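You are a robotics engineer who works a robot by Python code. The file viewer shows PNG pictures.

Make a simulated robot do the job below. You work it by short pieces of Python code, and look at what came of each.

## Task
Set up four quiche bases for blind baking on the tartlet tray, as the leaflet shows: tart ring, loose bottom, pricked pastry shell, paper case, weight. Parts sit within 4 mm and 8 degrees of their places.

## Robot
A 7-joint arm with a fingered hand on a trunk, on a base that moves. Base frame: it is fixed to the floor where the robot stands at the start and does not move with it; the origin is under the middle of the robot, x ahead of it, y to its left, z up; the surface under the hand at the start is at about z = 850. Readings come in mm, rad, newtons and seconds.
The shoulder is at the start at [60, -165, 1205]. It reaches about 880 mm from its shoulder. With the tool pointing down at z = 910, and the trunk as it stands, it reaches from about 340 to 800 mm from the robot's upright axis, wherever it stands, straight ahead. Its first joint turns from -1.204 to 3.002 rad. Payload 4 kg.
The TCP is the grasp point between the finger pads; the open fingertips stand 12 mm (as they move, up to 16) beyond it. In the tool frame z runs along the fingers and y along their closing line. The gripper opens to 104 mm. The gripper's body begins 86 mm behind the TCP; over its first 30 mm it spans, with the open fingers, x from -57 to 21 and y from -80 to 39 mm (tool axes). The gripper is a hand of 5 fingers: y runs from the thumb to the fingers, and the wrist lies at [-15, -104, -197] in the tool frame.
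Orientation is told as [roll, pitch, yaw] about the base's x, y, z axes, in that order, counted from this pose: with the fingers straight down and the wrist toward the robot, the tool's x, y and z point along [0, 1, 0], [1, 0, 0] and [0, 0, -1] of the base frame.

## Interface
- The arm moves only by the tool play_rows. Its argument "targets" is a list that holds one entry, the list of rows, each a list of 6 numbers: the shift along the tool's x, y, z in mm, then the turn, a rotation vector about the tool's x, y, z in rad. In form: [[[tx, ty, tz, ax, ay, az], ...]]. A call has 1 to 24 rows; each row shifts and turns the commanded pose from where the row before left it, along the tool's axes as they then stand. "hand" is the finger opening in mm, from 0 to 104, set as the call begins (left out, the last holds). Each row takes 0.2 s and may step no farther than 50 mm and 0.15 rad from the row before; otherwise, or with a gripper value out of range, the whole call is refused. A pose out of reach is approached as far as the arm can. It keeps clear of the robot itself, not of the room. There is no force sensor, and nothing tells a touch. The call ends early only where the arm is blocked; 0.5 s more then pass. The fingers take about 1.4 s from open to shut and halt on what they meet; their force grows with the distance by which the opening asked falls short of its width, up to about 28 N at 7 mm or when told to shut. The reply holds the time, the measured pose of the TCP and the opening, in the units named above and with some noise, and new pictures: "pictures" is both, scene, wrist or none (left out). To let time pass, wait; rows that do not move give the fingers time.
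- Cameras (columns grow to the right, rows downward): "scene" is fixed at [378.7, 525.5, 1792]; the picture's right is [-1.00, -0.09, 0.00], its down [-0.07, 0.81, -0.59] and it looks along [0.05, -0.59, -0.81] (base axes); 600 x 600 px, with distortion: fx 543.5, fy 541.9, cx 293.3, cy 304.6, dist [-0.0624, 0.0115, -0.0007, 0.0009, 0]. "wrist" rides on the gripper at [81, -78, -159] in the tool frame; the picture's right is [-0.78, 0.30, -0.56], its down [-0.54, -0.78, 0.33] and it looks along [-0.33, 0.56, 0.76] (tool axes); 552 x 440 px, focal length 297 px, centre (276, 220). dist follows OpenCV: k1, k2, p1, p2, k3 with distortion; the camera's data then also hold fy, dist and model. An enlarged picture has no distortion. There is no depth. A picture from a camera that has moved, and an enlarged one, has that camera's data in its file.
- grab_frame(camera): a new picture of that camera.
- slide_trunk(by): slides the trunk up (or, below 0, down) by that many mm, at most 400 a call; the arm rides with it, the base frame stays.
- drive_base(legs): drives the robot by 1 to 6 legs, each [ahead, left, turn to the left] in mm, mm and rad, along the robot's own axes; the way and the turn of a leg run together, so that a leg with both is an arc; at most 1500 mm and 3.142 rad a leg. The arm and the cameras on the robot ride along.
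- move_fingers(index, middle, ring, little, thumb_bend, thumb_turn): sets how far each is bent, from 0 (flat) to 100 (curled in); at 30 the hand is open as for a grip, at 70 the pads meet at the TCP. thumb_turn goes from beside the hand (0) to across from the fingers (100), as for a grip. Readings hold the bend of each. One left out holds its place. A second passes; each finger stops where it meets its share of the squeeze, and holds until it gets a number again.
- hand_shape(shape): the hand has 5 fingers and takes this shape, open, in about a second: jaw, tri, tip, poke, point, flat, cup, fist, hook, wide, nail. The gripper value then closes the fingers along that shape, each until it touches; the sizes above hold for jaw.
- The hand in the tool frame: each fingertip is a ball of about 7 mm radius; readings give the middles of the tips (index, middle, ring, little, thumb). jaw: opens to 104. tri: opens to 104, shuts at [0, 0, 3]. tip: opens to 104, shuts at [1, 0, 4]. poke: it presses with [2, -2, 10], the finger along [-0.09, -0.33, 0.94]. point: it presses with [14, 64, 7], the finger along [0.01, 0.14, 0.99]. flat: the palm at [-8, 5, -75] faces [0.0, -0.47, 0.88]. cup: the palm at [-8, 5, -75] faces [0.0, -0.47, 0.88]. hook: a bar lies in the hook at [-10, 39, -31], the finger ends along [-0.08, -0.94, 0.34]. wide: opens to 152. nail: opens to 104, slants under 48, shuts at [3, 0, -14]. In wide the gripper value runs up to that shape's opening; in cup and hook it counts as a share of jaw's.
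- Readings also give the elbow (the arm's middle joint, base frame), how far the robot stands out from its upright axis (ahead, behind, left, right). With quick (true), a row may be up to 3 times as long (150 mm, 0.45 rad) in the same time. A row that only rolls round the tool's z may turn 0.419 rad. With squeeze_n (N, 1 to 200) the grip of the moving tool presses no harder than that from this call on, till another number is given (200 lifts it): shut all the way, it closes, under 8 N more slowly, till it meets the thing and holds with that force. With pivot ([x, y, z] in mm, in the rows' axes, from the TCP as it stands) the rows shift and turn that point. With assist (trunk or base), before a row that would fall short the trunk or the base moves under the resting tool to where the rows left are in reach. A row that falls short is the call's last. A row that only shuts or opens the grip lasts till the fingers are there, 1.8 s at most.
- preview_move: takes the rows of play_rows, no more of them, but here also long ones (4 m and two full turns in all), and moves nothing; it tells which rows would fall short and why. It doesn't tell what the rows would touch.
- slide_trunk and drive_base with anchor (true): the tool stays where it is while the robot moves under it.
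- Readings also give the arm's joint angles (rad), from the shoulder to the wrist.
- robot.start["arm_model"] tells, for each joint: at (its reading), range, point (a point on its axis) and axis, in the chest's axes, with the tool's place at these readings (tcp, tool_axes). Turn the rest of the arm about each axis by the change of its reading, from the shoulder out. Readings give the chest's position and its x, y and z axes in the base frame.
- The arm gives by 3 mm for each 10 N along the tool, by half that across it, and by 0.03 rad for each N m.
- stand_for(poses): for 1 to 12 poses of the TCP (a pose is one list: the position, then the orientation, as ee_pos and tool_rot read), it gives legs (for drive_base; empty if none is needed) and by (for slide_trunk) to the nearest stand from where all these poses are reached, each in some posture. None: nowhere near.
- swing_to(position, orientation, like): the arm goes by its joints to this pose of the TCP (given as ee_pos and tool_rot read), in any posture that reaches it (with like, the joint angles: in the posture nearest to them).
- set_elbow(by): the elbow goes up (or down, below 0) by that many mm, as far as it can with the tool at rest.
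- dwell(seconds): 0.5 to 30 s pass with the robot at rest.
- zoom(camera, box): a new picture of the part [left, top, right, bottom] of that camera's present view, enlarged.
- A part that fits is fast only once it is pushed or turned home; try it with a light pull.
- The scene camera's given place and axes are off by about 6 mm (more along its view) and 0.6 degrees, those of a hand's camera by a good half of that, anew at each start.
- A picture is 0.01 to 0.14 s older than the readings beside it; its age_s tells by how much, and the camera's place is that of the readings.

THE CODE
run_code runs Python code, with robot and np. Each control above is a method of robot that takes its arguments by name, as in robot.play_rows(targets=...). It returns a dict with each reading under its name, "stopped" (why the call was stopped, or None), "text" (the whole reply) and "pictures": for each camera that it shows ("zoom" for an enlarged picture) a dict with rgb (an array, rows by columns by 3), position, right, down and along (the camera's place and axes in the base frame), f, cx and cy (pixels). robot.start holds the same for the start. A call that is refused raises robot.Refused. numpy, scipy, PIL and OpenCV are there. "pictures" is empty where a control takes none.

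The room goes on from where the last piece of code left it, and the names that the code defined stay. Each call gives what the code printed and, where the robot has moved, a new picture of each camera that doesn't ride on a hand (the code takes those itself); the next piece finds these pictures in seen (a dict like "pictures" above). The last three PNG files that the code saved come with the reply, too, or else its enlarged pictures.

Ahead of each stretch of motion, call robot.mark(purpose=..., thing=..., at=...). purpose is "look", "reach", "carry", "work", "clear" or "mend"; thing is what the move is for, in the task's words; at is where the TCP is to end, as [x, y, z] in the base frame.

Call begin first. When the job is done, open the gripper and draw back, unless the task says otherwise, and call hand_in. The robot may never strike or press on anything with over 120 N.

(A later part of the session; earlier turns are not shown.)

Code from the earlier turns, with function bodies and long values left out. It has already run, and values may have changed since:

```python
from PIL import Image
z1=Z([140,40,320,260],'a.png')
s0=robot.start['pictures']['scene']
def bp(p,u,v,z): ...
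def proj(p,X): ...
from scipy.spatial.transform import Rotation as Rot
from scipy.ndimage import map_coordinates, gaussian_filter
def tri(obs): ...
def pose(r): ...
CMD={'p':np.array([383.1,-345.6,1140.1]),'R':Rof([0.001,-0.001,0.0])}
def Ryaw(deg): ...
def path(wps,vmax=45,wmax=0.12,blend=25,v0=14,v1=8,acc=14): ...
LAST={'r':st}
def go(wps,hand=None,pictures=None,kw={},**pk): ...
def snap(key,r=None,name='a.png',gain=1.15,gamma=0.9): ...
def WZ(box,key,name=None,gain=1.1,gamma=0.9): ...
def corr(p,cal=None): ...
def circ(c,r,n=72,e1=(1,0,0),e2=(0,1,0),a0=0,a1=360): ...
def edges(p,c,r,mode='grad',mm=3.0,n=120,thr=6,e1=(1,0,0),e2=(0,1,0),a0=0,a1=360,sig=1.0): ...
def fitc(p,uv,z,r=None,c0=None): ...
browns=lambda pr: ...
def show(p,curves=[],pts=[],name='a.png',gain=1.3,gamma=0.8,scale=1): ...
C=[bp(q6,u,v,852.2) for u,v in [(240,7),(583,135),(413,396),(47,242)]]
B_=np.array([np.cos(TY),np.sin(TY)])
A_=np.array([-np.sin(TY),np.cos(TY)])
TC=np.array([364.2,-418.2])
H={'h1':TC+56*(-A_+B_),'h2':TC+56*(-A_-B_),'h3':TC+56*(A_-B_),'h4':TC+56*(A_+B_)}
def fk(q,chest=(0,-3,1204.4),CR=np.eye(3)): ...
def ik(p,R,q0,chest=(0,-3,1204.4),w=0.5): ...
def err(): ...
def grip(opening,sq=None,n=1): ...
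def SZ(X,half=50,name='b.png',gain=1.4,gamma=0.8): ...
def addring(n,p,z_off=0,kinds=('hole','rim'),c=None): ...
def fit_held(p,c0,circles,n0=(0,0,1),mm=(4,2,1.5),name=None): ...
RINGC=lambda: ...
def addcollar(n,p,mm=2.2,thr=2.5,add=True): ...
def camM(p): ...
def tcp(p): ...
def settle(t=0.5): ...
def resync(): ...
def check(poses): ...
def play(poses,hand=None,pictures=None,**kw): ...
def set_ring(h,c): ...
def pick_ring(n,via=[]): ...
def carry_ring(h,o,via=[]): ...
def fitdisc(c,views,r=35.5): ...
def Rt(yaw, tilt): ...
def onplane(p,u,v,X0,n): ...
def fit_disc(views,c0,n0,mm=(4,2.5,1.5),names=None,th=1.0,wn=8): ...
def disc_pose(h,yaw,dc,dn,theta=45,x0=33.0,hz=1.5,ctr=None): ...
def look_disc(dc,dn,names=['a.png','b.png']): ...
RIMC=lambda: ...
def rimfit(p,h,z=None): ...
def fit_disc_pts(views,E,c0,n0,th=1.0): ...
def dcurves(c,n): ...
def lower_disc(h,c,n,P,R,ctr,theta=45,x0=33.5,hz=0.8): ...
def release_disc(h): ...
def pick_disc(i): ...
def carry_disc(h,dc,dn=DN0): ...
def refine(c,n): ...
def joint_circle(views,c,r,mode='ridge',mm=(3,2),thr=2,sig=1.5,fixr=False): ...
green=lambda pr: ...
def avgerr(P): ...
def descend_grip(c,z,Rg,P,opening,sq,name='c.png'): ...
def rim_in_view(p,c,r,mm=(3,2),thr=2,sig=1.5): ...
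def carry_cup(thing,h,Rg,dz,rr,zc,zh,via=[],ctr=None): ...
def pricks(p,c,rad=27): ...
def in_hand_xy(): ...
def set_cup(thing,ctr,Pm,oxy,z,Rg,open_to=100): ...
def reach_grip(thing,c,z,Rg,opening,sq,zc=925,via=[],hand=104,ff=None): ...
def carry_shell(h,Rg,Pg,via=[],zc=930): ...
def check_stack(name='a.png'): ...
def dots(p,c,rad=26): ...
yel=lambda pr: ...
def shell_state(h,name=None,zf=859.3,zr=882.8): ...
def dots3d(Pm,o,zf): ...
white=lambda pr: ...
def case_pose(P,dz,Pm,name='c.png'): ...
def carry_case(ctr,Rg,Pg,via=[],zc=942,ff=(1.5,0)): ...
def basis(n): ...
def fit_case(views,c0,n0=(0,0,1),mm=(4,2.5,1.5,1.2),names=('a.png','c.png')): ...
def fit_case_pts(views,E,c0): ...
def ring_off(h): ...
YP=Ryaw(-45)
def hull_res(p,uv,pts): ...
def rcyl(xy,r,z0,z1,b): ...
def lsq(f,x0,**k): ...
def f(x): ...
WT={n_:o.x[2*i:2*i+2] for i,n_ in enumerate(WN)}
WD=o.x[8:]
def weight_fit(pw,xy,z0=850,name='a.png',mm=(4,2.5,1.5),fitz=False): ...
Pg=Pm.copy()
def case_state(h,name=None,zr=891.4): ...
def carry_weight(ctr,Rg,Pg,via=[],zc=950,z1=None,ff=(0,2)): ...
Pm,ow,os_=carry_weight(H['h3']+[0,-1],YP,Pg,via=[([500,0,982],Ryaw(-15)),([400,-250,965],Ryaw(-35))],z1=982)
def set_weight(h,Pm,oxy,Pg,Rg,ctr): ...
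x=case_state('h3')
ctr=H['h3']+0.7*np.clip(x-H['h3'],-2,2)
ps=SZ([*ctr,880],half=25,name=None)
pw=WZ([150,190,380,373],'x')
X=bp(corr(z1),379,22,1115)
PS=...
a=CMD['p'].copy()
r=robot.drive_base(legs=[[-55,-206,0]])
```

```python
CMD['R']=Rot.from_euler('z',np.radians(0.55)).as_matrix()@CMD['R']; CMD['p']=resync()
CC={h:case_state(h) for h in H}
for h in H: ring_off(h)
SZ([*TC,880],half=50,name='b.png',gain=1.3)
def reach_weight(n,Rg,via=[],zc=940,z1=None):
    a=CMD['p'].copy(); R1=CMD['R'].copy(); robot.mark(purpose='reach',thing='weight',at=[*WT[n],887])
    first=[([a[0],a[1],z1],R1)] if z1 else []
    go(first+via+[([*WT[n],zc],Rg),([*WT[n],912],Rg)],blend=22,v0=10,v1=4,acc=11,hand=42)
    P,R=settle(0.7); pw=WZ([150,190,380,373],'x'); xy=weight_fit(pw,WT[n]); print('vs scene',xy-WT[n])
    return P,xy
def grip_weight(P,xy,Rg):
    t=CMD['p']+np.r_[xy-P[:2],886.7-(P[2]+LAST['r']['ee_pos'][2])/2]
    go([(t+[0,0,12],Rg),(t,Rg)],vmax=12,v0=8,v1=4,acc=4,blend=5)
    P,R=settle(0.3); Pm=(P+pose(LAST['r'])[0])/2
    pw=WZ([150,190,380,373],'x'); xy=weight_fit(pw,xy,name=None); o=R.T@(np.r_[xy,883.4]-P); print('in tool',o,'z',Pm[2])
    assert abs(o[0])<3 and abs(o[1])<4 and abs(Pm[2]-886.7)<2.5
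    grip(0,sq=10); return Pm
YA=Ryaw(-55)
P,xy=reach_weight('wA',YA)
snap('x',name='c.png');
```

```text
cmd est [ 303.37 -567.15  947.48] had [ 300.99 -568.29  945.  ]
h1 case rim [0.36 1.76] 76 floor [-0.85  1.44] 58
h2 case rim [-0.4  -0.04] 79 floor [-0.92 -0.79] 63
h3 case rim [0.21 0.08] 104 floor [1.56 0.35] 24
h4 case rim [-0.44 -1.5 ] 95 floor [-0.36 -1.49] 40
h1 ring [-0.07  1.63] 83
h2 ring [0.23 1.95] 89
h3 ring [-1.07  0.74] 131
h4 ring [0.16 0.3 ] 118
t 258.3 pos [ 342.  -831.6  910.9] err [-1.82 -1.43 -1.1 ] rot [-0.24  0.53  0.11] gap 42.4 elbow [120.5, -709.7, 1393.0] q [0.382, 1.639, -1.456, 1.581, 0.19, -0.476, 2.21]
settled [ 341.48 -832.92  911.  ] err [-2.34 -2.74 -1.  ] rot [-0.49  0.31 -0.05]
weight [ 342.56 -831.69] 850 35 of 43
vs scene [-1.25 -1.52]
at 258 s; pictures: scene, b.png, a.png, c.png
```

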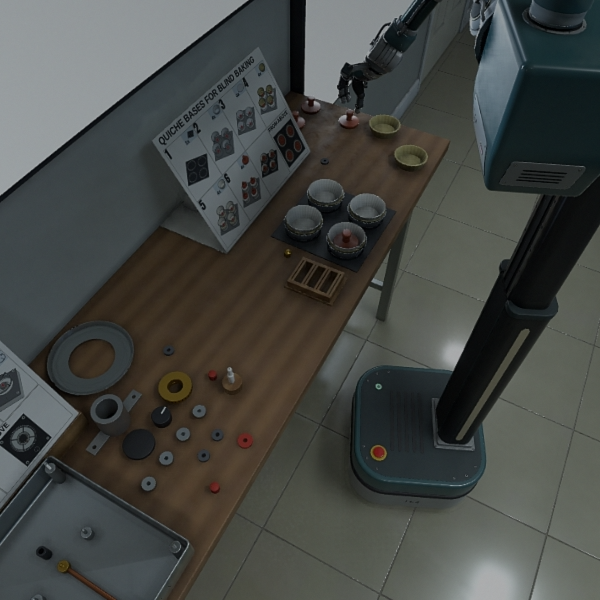

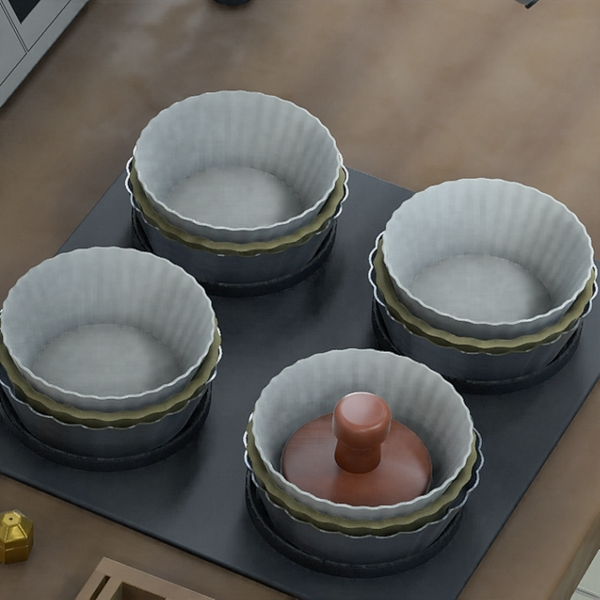

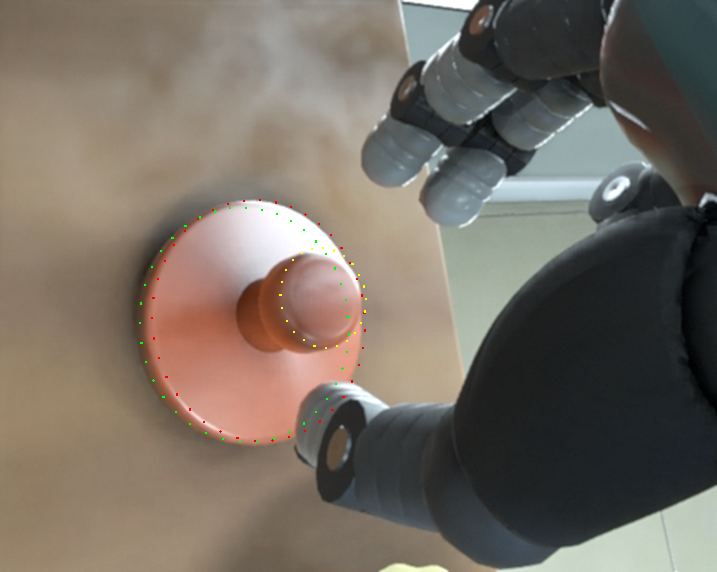

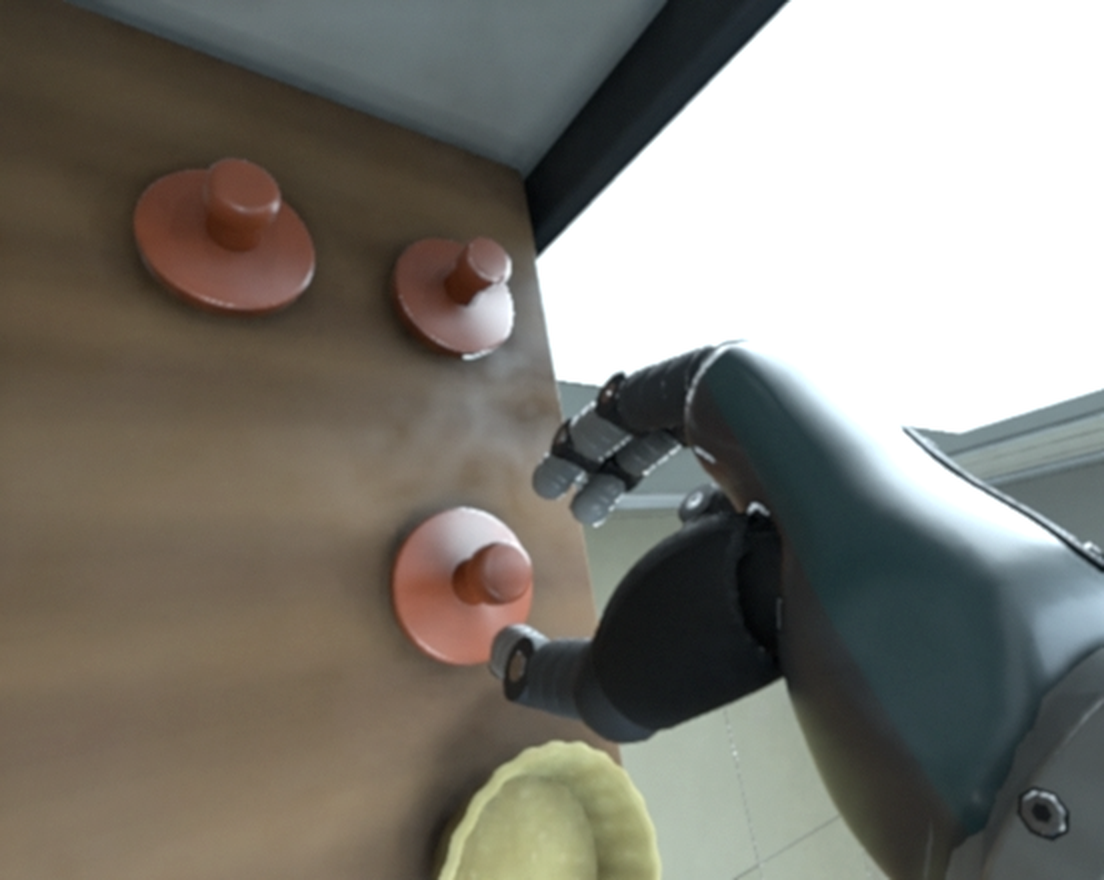

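```python
Pg=grip_weight(P,xy,YA)
Y5=Ryaw(-38)
ctr=H['h4']+[-0.4,-1.3]
Pm,ow,os_=carry_weight(ctr,Y5,Pg,via=[([370,-600,946],Ryaw(-45))],zc=946,z1=935,ff=(1.5,1.5))
```

```text
t 259.6 pos [ 343.8 -829.4  887.5] err [-1.1  -0.45 -0.25] rot [-0.33  0.47  0.05] gap 42.4 elbow [124.9, -708.8, 1370.3] q [0.37, 1.574, -1.468, 1.518, 0.138, -0.475, 2.264]
settled [ 343.52 -831.66  887.36] err [-1.38 -2.71 -0.39] rot [-0.5   0.4  -0.02]
weight [ 343.9  -831.24] 850 33 of 45
in tool [ 0.6  -0.13  3.95] z 887.4299021535327
t 261.3 gap 14.1 pos [344.0, -829.3, 887.7] tips [[8.6, 15.2, 5.0], [-9.5, 11.8, 4.3], [-24.5, -7.1, -54.8], [-36.2, -9.0, -61.9], [0.3, -18.3, 3.9]] bend [63.0, 66.0, 95.0, 96.0, 64.0, 100.0] None
t 265.1 pos [ 438.1 -390.2  924. ] err [-1.41  0.37 -2.  ] rot [-0.11  0.52  0.24] gap 11.9 elbow [238.7, -628.1, 1207.4] q [0.567, 0.918, -1.396, 2.138, 0.122, -1.618, 1.967]
settled [ 439.24 -392.14  924.6 ] err [-0.27 -1.57 -1.4 ] rot [-0.12  0.31  0.23]
[[7.3, 14.2, 4.2], [-9.1, 11.4, 3.3], [-24.7, -5.0, -65.8], [-36.7, -5.2, -69.5], [-0.8, -14.9, 2.8]]
weight [ 439.72 -393.77] 887.1737961195248 38 of 50
weight [ 439.28 -392.03] 886.8719469829961 42 of 55
off TCP [ 0.47 -1.63] to place wrist [ 1.13 -0.73] scene [1.27 0.03]
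at 265 s; pictures: scene, a.png, b.png
```

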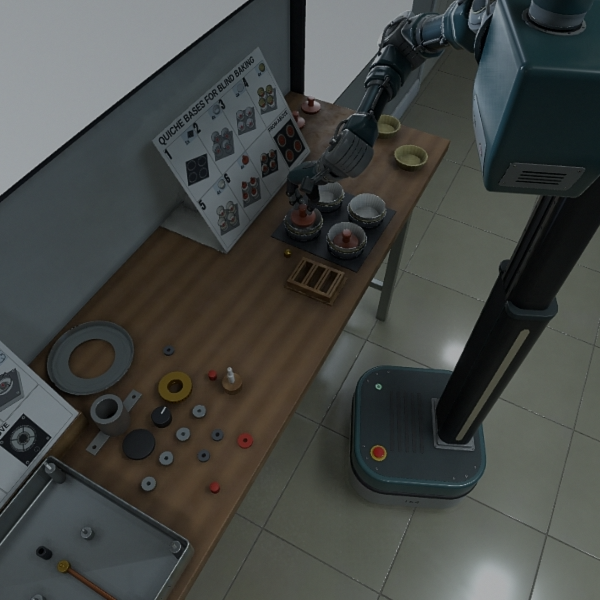

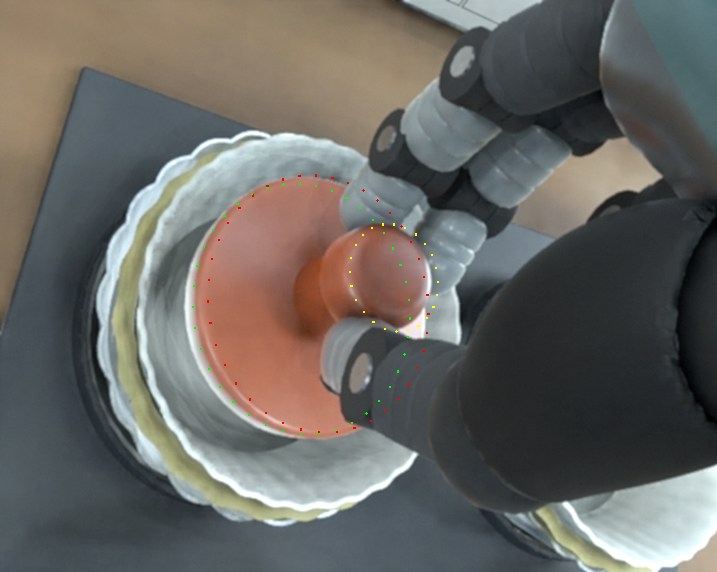

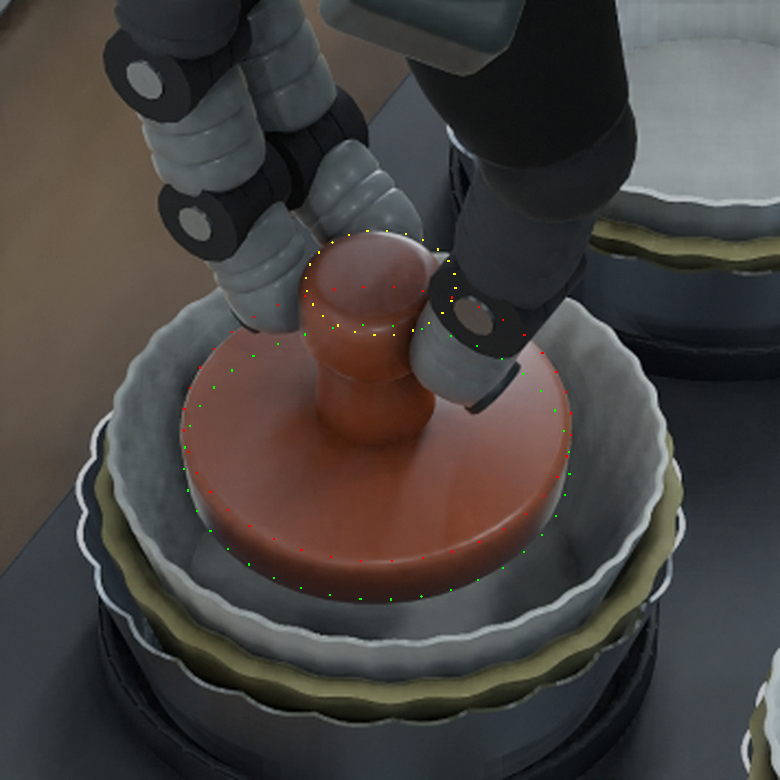

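```python
set_weight('h4',Pm,(ow+os_)/2,Pg,Y5,ctr)
Image.open('b.png').save('c.png')
def ab(a,b,z): return np.r_[a*A_+b*B_,z]
YCW=Ryaw(-28)
P,xy=reach_weight('wC',YCW,via=[(ab(-400,590,945),Ryaw(-33)),(ab(-525,660,942),YCW)],z1=940,zc=938)
SZ([*WT['wC'],950],half=70,name='b.png');
```

```text
t 266.3 pos [ 437.6 -389.3  898.6] err [-0.71  0.91 -0.83] rot [-0.1   0.44  0.24] gap 12.0 elbow [237.5, -620.4, 1192.1] q [0.532, 0.888, -1.408, 2.068, 0.08, -1.569, 1.984]
settled [ 438.57 -390.92  898.75] err [ 0.25 -0.7  -0.68] rot [-0.15  0.33  0.16]
t 268.1 gap 41.3 pos [438.0, -390.4, 896.9] tips [[8.1, 28.0, 3.7], [-8.9, 29.0, 3.4], [-25.2, -6.7, -55.3], [-37.5, -8.6, -63.5], [-0.1, -28.3, 2.8]] bend [53.0, 54.0, 95.0, 97.0, 55.0, 100.0] None
t 272.5 pos [ 496.2 -807.7  912. ] err [-0.8   0.93  0.  ] rot [-0.34  0.57 -0.07] gap 41.1 elbow [161.5, -700.4, 1325.0] q [0.489, 1.382, -1.196, 1.246, 0.955, -0.3, 0.888]
settled [ 496.43 -810.1   910.2 ] err [-0.57 -1.47 -1.8 ] rot [-0.39  0.33 -0.06]
weight [ 497.21 -808.61] 850 41 of 51
vs scene [0.21 0.02]
at 273 s; pictures: scene, c.png, a.png, b.png
```

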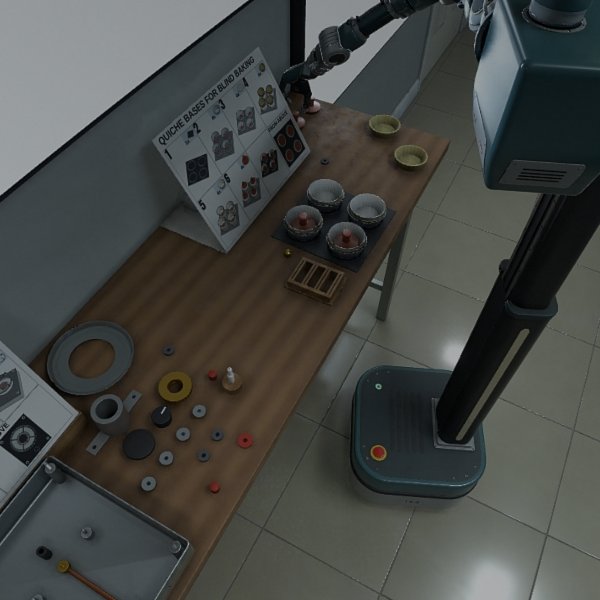

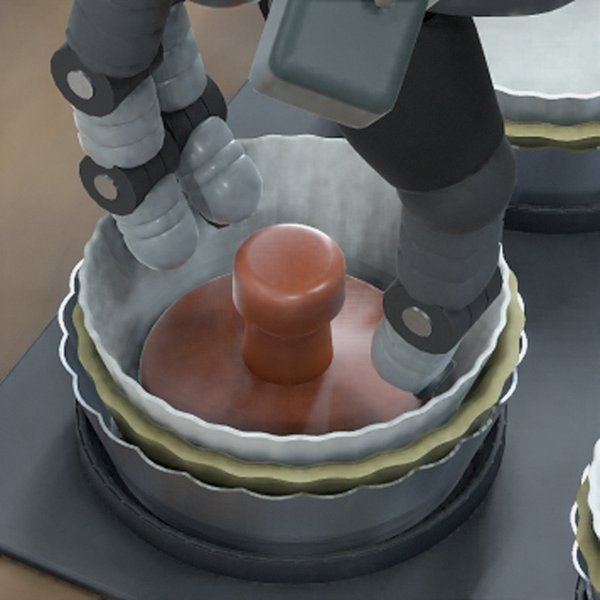

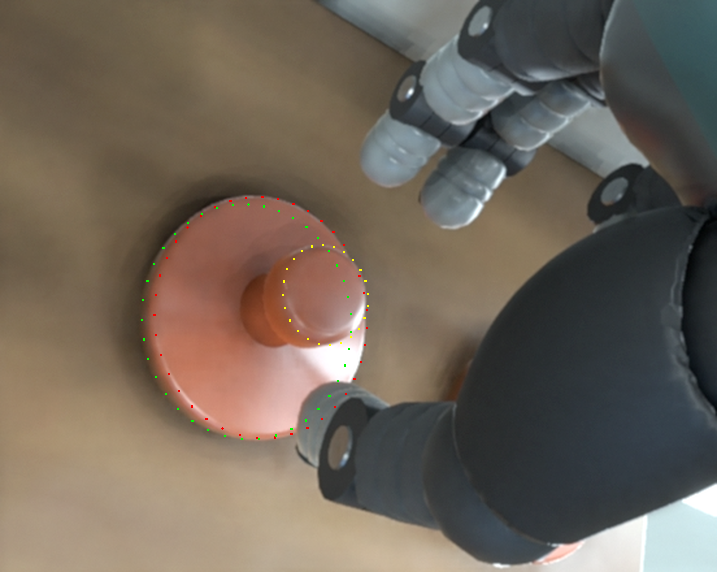

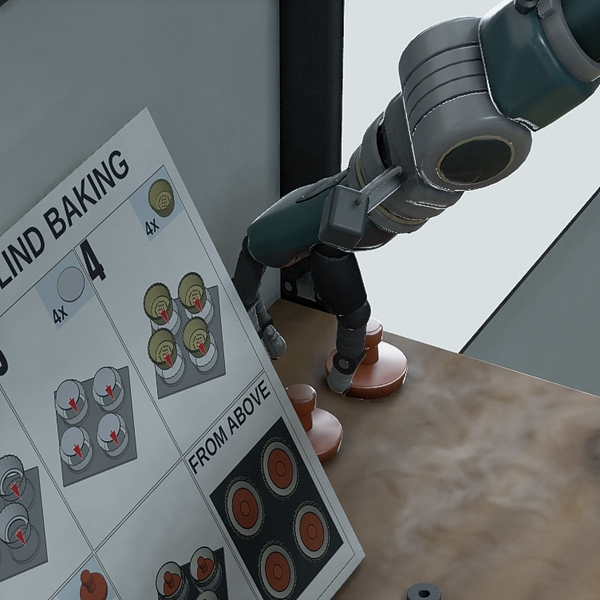

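```python
Pg=grip_weight(P,xy,YCW)
Y6=Ryaw(-35)
ctr=H['h1']+[-0.1,1.0]
Pm,ow,os_=carry_weight(ctr,Y6,Pg,via=[(ab(-525,660,940),YCW),(ab(-400,590,946),Ryaw(-32))],zc=946,z1=925,ff=(0.5,1.8))
```

```text
t 273.8 pos [ 497.7 -806.7  886. ] err [-0.08  0.44 -1.6 ] rot [-0.45  0.63 -0.07] gap 41.1 elbow [170.8, -694.3, 1302.6] q [0.466, 1.319, -1.192, 1.169, 0.929, -0.267, 0.894]
settled [ 497.2  -808.36  884.39] err [-0.58 -1.22 -3.21] rot [-0.43  0.31 -0.16]
weight [ 497.19 -807.77] 850 37 of 47
in tool [ 0.52 -0.28  0.98] z 885.1933938794456
t 275.3 gap 12.0 pos [497.7, -806.8, 885.9] tips [[9.0, 12.3, 4.2], [-8.7, 10.6, 4.1], [-25.6, -6.2, -55.4], [-35.9, -8.3, -62.6], [-0.4, -17.2, 3.0]] bend [65.0, 67.0, 95.0, 96.0, 64.0, 100.0] None
t 279.2 pos [ 391.  -489.   926.4] err [-1.96  1.09  0.4 ] rot [-0.05  0.73  0.28] gap 10.2 elbow [167.4, -687.1, 1276.4] q [0.367, 1.265, -1.306, 2.231, 0.045, -1.316, 1.967]
settled [ 391.56 -490.26  924.43] err [-1.39 -0.17 -1.57] rot [-0.02  0.43  0.2 ]
[[8.6, 13.6, 4.8], [-8.7, 10.6, 4.1], [-25.0, -4.7, -65.8], [-36.5, -5.0, -70.5], [-0.1, -14.8, 2.6]]
weight [ 392.03 -491.46] 889.2394492576126 35 of 51
weight [ 391.66 -489.39] 890.2230276890836 35 of 54
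off TCP [ 0.47 -1.2 ] to place wrist [-0.71  1.06] scene [-0.8  2.5]
at 279 s; pictures: scene, a.png, b.png
```

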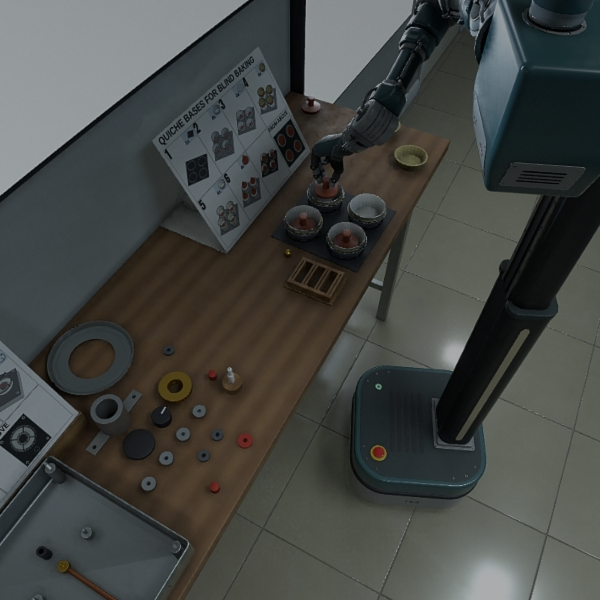

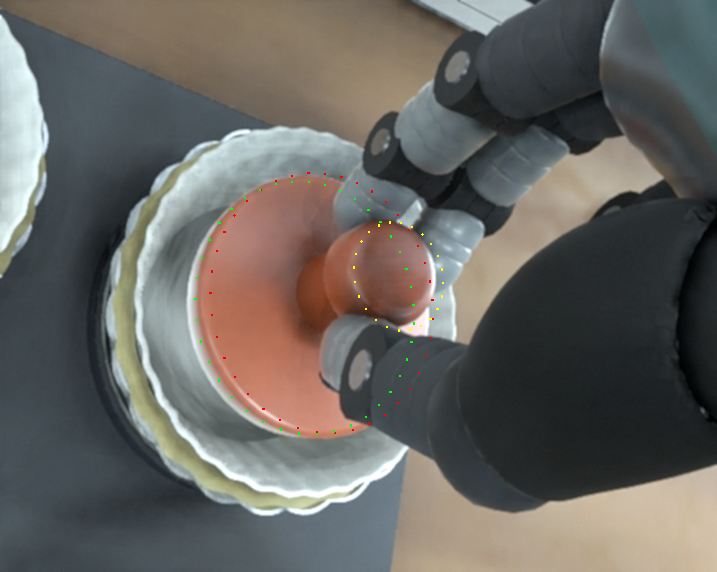

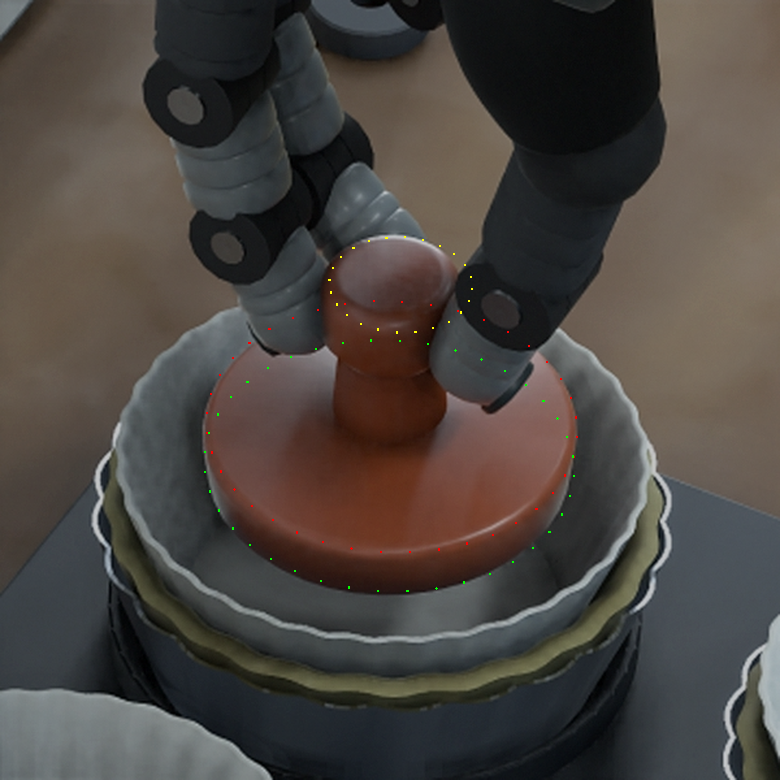

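```python
set_weight('h1',Pm,(ow+os_)/2,Pg,Y6,ctr)
Image.open('b.png').save('c.png')
YB=Ryaw(-48)
P,xy=reach_weight('wB',YB,via=[(ab(-520,660,940),Ryaw(-43))],z1=935,zc=938)
SZ([*WT['wB'],930],half=60,name='b.png');
```

```text
t 280.4 pos [ 392.4 -492.4  895.8] err [-1.31 -0.53 -0.28] rot [0.03 0.54 0.28] gap 10.3 elbow [168.1, -682.5, 1261.6] q [0.335, 1.218, -1.316, 2.142, -0.003, -1.271, 1.988]
settled [ 392.94 -493.46  895.9 ] err [-0.76 -1.58 -0.18] rot [-0.23  0.27  0.17]
t 282.1 gap 42.5 pos [392.9, -492.8, 896.7] tips [[8.9, 27.9, 3.6], [-9.6, 27.9, 3.9], [-25.5, -7.3, -56.2], [-36.4, -7.8, -62.6], [0.2, -28.6, 2.0]] bend [54.0, 54.0, 95.0, 97.0, 54.0, 100.0] None
t 286.1 pos [ 457.4 -891.1  911.4] err [-0.62 -0.21 -0.6 ] rot [-0.39  0.34  0.1 ] gap 41.5 elbow [160.5, -698.7, 1321.0] q [0.456, 1.389, -1.187, 1.091, 0.97, -0.361, 1.117]
settled [ 458.39 -893.54  910.9 ] err [ 0.36 -2.65 -1.1 ] rot [-0.52  0.24  0.02]
weight [ 458.67 -892.84] 850 37 of 45
vs scene [ 0.65 -1.95]
at 286 s; pictures: scene, c.png, a.png, b.png
```

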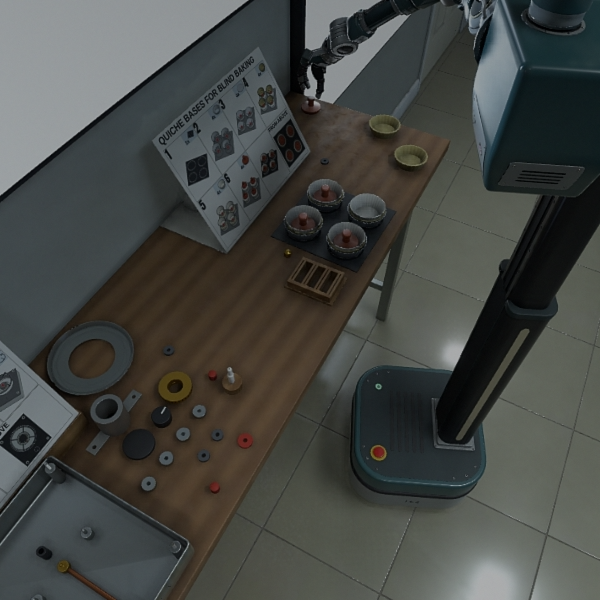

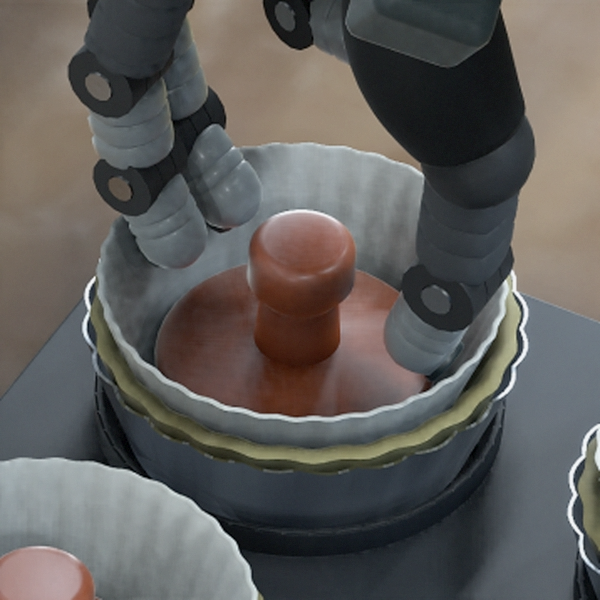

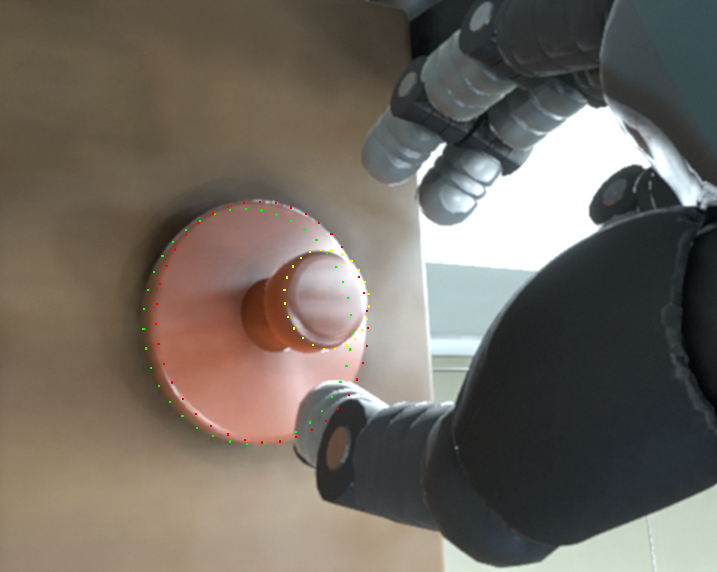

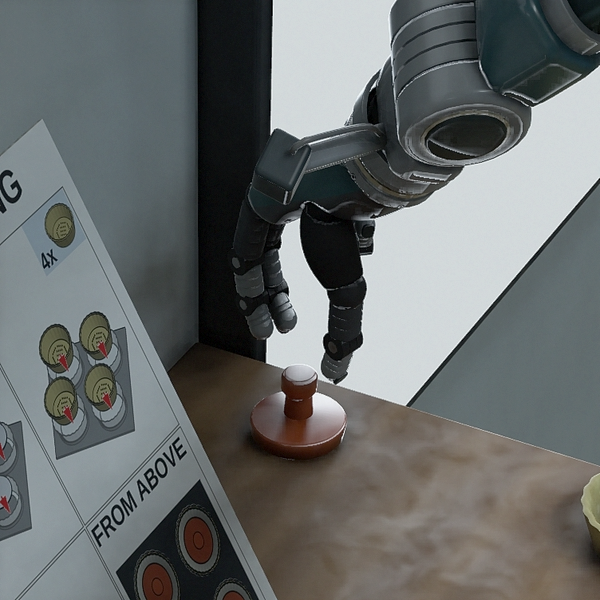

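```python
Pg=grip_weight(P,xy,YB)
Y7=Ryaw(-10)
ctr=H['h2']+[-0.4,-0.1]
Pm,ow,os_=carry_weight(ctr,Y7,Pg,via=[(ab(-470,580,944),Ryaw(-28))],zc=944,z1=930,ff=(1.0,1.0))
```

```text
t 287.4 pos [ 458.1 -889.7  886.9] err [-0.21  0.49 -0.65] rot [-0.23  0.34  0.04] gap 41.5 elbow [170.0, -693.9, 1301.8] q [0.442, 1.326, -1.187, 1.011, 0.962, -0.328, 1.11]
settled [ 457.96 -891.48  886.9 ] err [-0.35 -1.29 -0.65] rot [-0.47  0.25 -0.12]
weight [ 459.   -891.21] 850 35 of 48
in tool [0.98 0.48 3.49] z 886.8997946619047
t 288.9 gap 12.3 pos [458.3, -889.7, 886.6] tips [[9.1, 14.2, 3.9], [-9.2, 9.7, 3.9], [-24.3, -6.3, -57.0], [-36.2, -7.6, -63.1], [-0.4, -15.8, 3.3]] bend [65.0, 68.0, 96.0, 97.0, 64.0, 100.0] None
t 293.3 pos [ 290.5 -448.3  925.6] err [-0.62 -2.04 -0.4 ] rot [-0.31  0.58  0.09] gap 11.0 elbow [135.7, -699.2, 1303.2] q [0.188, 1.382, -1.496, 2.389, -0.403, -1.155, 1.908]
settled [ 290.31 -448.05  924.3 ] err [-0.81 -1.79 -1.7 ] rot [-0.27  0.35  0.07]
[[9.1, 14.2, 3.9], [-9.2, 9.7, 3.9], [-24.8, -3.8, -66.4], [-36.5, -4.8, -70.1], [0.6, -15.1, 3.4]]
weight [ 291.01 -448.7 ] 887.3967023539922 30 of 47
weight [ 289.13 -448.  ] 888.0484538460437 40 of 54
off TCP [ 0.7  -0.65] to place wrist [ 0.99 -1.57] scene [-0.98 -0.75]
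at 293 s; pictures: scene, a.png, b.png
```

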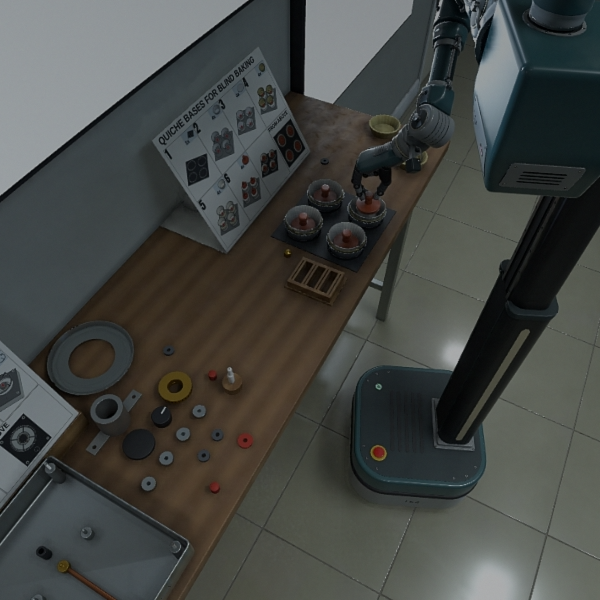

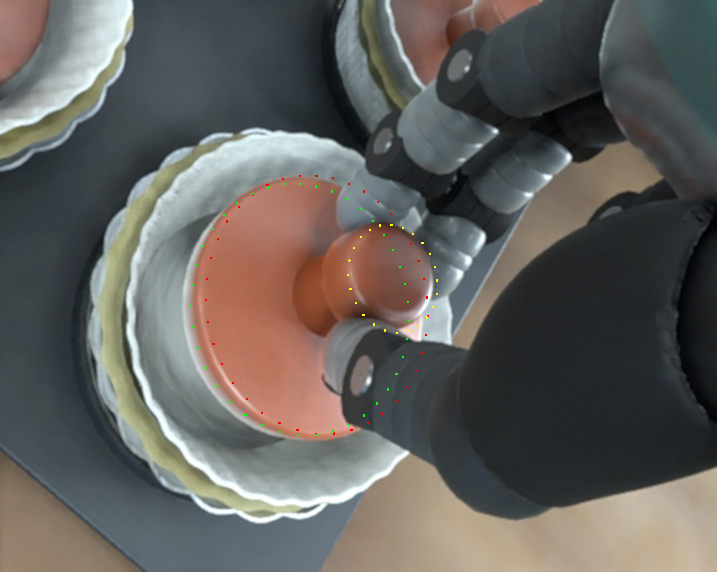

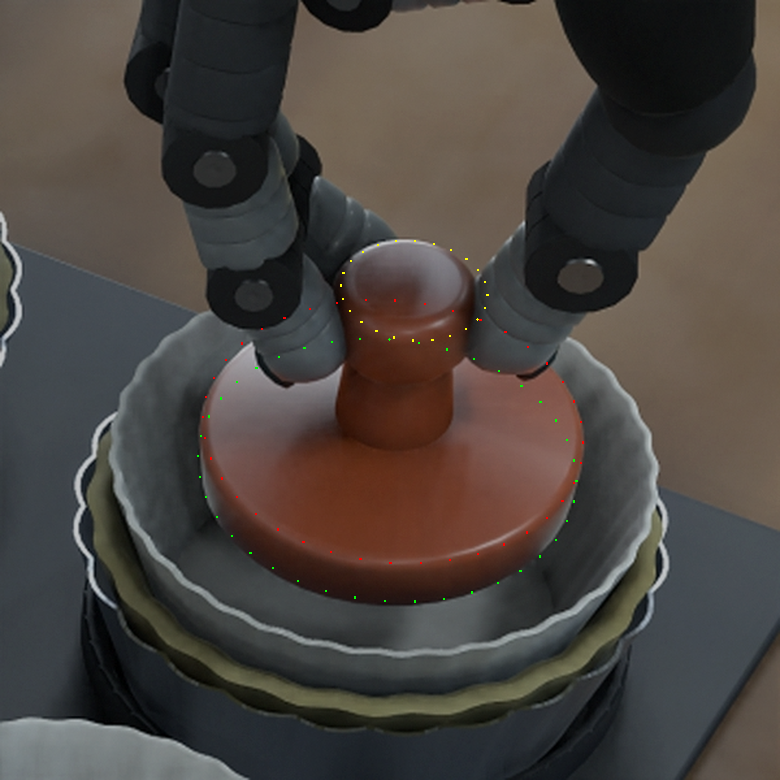

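```python
set_weight('h2',Pm,0.3*ow+0.7*os_,Pg,Y7,ctr)
a=CMD['p'].copy()
robot.mark(purpose='clear',thing='weight',at=[330,-640,1020])
ps_=path([([a[0],a[1],935],Y7),([310,-540,965],Ryaw(-20)),([330,-640,1020],Ryaw(-35))],blend=25,v0=10,v1=8,acc=11)
k=[i for i,(p_,_) in enumerate(ps_) if p_[2]>925][0]+1
assert check(ps_)
play(ps_[:k]); play(ps_[k:],hand=104)
P,R=settle(1.0)
for h in H:
    ring_off(h); case_state(h)
SZ([*TC,880],half=50,name='a.png',gain=1.35)
pw=WZ([0,0,552,440],'x'); show(pw,name='b.png',gain=1.1,scale=1.8)
```

```text
t 294.6 pos [ 290.  -446.4  898.2] err [-1.51 -1.14 -0.05] rot [-0.33  0.46  0.09] gap 10.5 elbow [140.7, -695.8, 1288.2] q [0.216, 1.314, -1.555, 2.297, -0.438, -1.143, 1.944]
settled [ 290.25 -446.99  897.72] err [-1.26 -1.73 -0.53] rot [-0.28  0.34 -0.03]
t 296.5 gap 40.7 pos [290.4, -446.4, 898.0] tips [[9.1, 28.2, 5.4], [-8.9, 28.1, 4.9], [-25.4, -6.3, -56.3], [-37.4, -7.2, -62.0], [0.5, -30.1, 2.6]] bend [53.0, 53.0, 95.0, 96.0, 54.0, 100.0] None
t 297.7 pos [ 295.2 -462.4  941.6] err [ 0.47 -0.62  1.38] rot [-0.05  0.6  -0.06] gap 40.6 elbow [132.3, -706.7, 1328.5] q [0.237, 1.443, -1.517, 2.414, -0.37, -1.133, 1.937]
t 299.5 pos [ 329.9 -640.7 1020.1] err [-0.1 -0.7  0.1] rot [-0.07  0.4  -0.12] gap 103.5 elbow [90.1, -697.0, 1480.8] q [0.328, 1.92, -1.351, 2.318, 0.023, -0.768, 2.142]
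settled [ 330.5  -641.63 1018.4 ] err [ 0.5  -1.63 -1.6 ] rot [-0.18  0.24 -0.25]
h1 ring [-0.08  1.68] 77
h1 case rim [0.61 2.77] 88 floor [2.33 1.4 ] 17
h2 ring [0.27 1.96] 89
h2 case rim [0.07 1.11] 103 floor [ 0.68 -0.42] 41
h3 ring [-1.07  0.72] 135
h3 case rim [0.09 0.06] 107 floor [-0.17  1.53] 34
h4 ring [0.15 0.33] 124
h4 case rim [ 0.14 -0.48] 107 floor [-0.61 -2.53] 31
at 300 s; pictures: scene, c.png, a.png, b.png
```

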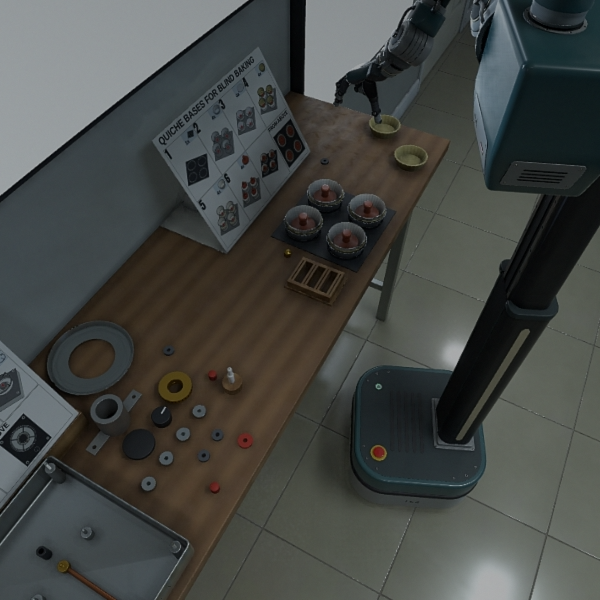

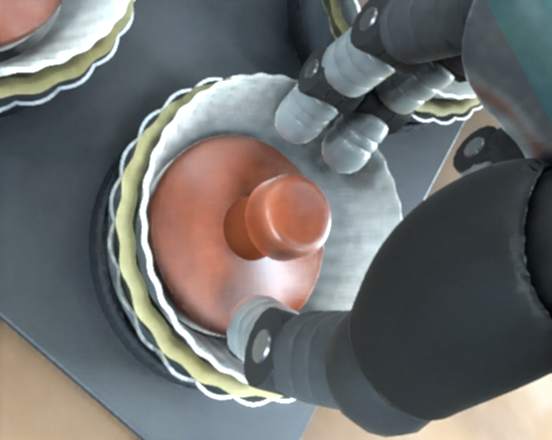

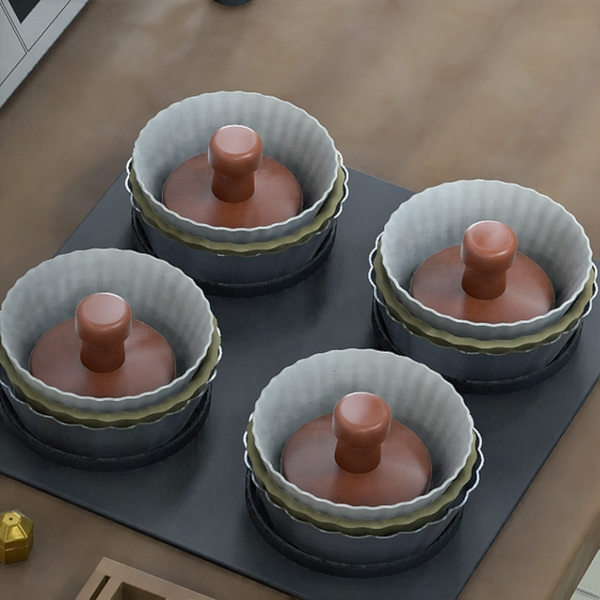

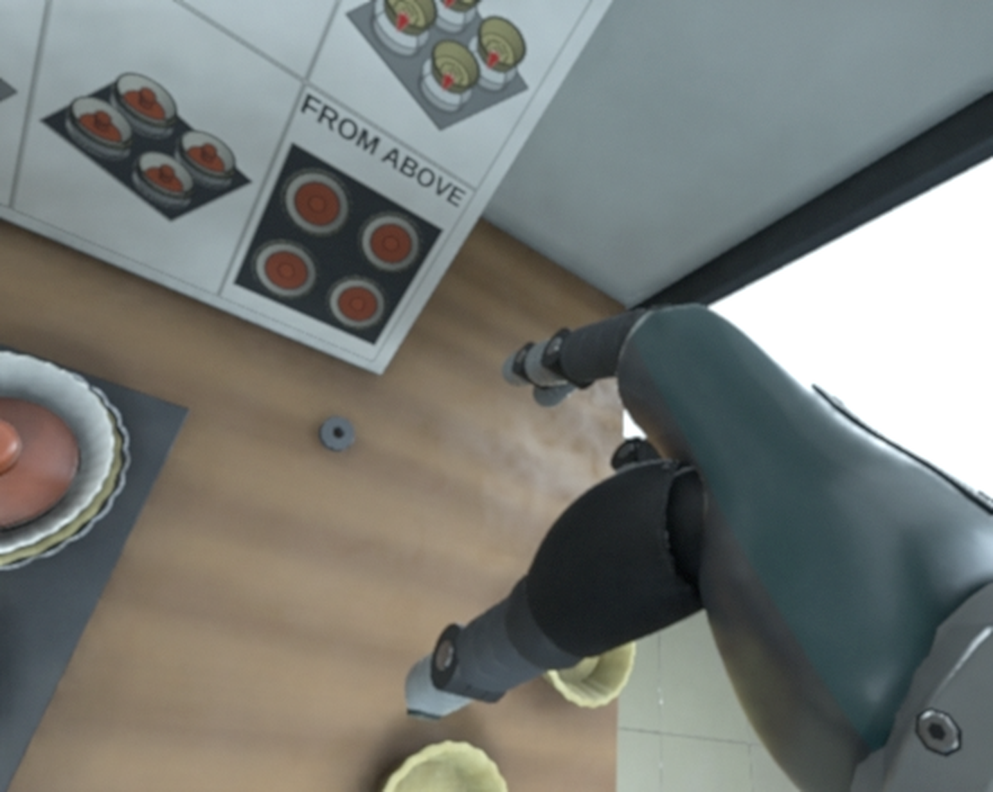

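```python
Rb,Tb,Rk,Zk,Hk=WD; z0=859.4
redf=lambda pr: -(pr[:,0]-pr[:,1])/(pr[:,0]+pr[:,1]+10)*200
tiles=[]
for h in H:
    p=SZ([*H[h],880],half=22,name=None); c=np.r_[H[h],z0+Tb-0.7]
    for m in (3.5,2):
        e=edges(p,c,Rb-0.2,redf,m,thr=4,a0=170,a1=370); x,res=fitc(p,e,c[2],r=Rb-0.2,c0=c); c[:2]=x
    ck=np.r_[x,z0+39.3-1.5]
    for m in (2.5,1.5):
        e=edges(p,ck,Rk-0.4,redf,m,thr=3,a0=180,a1=360,n=50); xk,rk=fitc(p,e,ck[2],r=Rk-0.4,c0=ck); ck[:2]=xk
    print(h,'foot',x-H[h],(res<0.8).sum(),'knob',xk-H[h],(rk<0.6).sum(),'tilt deg',np.degrees(np.linalg.norm(xk-x)/28.5).round(1)); case_state(h,zr=890.5)
    show(p,[circ(c,Rb-0.2,40),circ(ck,Rk-0.4,20)],name='t.png',gain=1.3); tiles.append(Image.open('t.png').copy())
M=Image.new('RGB',(1200,1200))
for i,t in enumerate([tiles[0],tiles[1],tiles[3],tiles[2]]): M.paste(t,(600*(i%2),600*(i//2)))
M.save('a.png')
s1_=robot.grab_frame(camera='scene')['pictures']['scene']
df=np.abs(gaussian_filter(s1_['rgb'].astype(float),(1,1,0))-gaussian_filter(s0['rgb'].astype(float),(1,1,0))).max(2)
Image.fromarray(np.clip(df*5,0,255).astype(np.uint8)).resize((900,900)).save('b.png')
pz=SZ([*TC,860],half=70,name=None); show(pz,[np.array(C)],name='c.png',scale=1.5)
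print([proj(corr(pz),c_)[0]*1.5 for c_ in C])
```

```text
h1 foot [ 1.21 -0.27] 96 knob [ 1.23 -0.46] 46 tilt deg 0.4
h1 case rim [0.69 1.67] 95 floor [2.14 0.67] 16
h2 foot [-0.89  0.93] 93 knob [-1.04  0.6 ] 45 tilt deg 0.7
h2 case rim [-0.09  0.24] 112 floor [ 0.64 -1.49] 41
h3 foot [ 0.76 -1.57] 93 knob [ 0.64 -1.89] 50 tilt deg 0.7
h3 case rim [ 0.01 -0.75] 112 floor [-0.4   0.79] 37
h4 foot [ 1.06 -0.16] 93 knob [ 1.03 -0.55] 46 tilt deg 0.8
h4 case rim [ 0.16 -1.39] 111 floor [-0.7 -3.4] 29
[array([327.8 , 205.08]), array([841.12, 396.75]), array([586.93, 787.34]), array([ 39.12, 556.77])]
at 300 s; pictures: a.png, b.png, c.png
```

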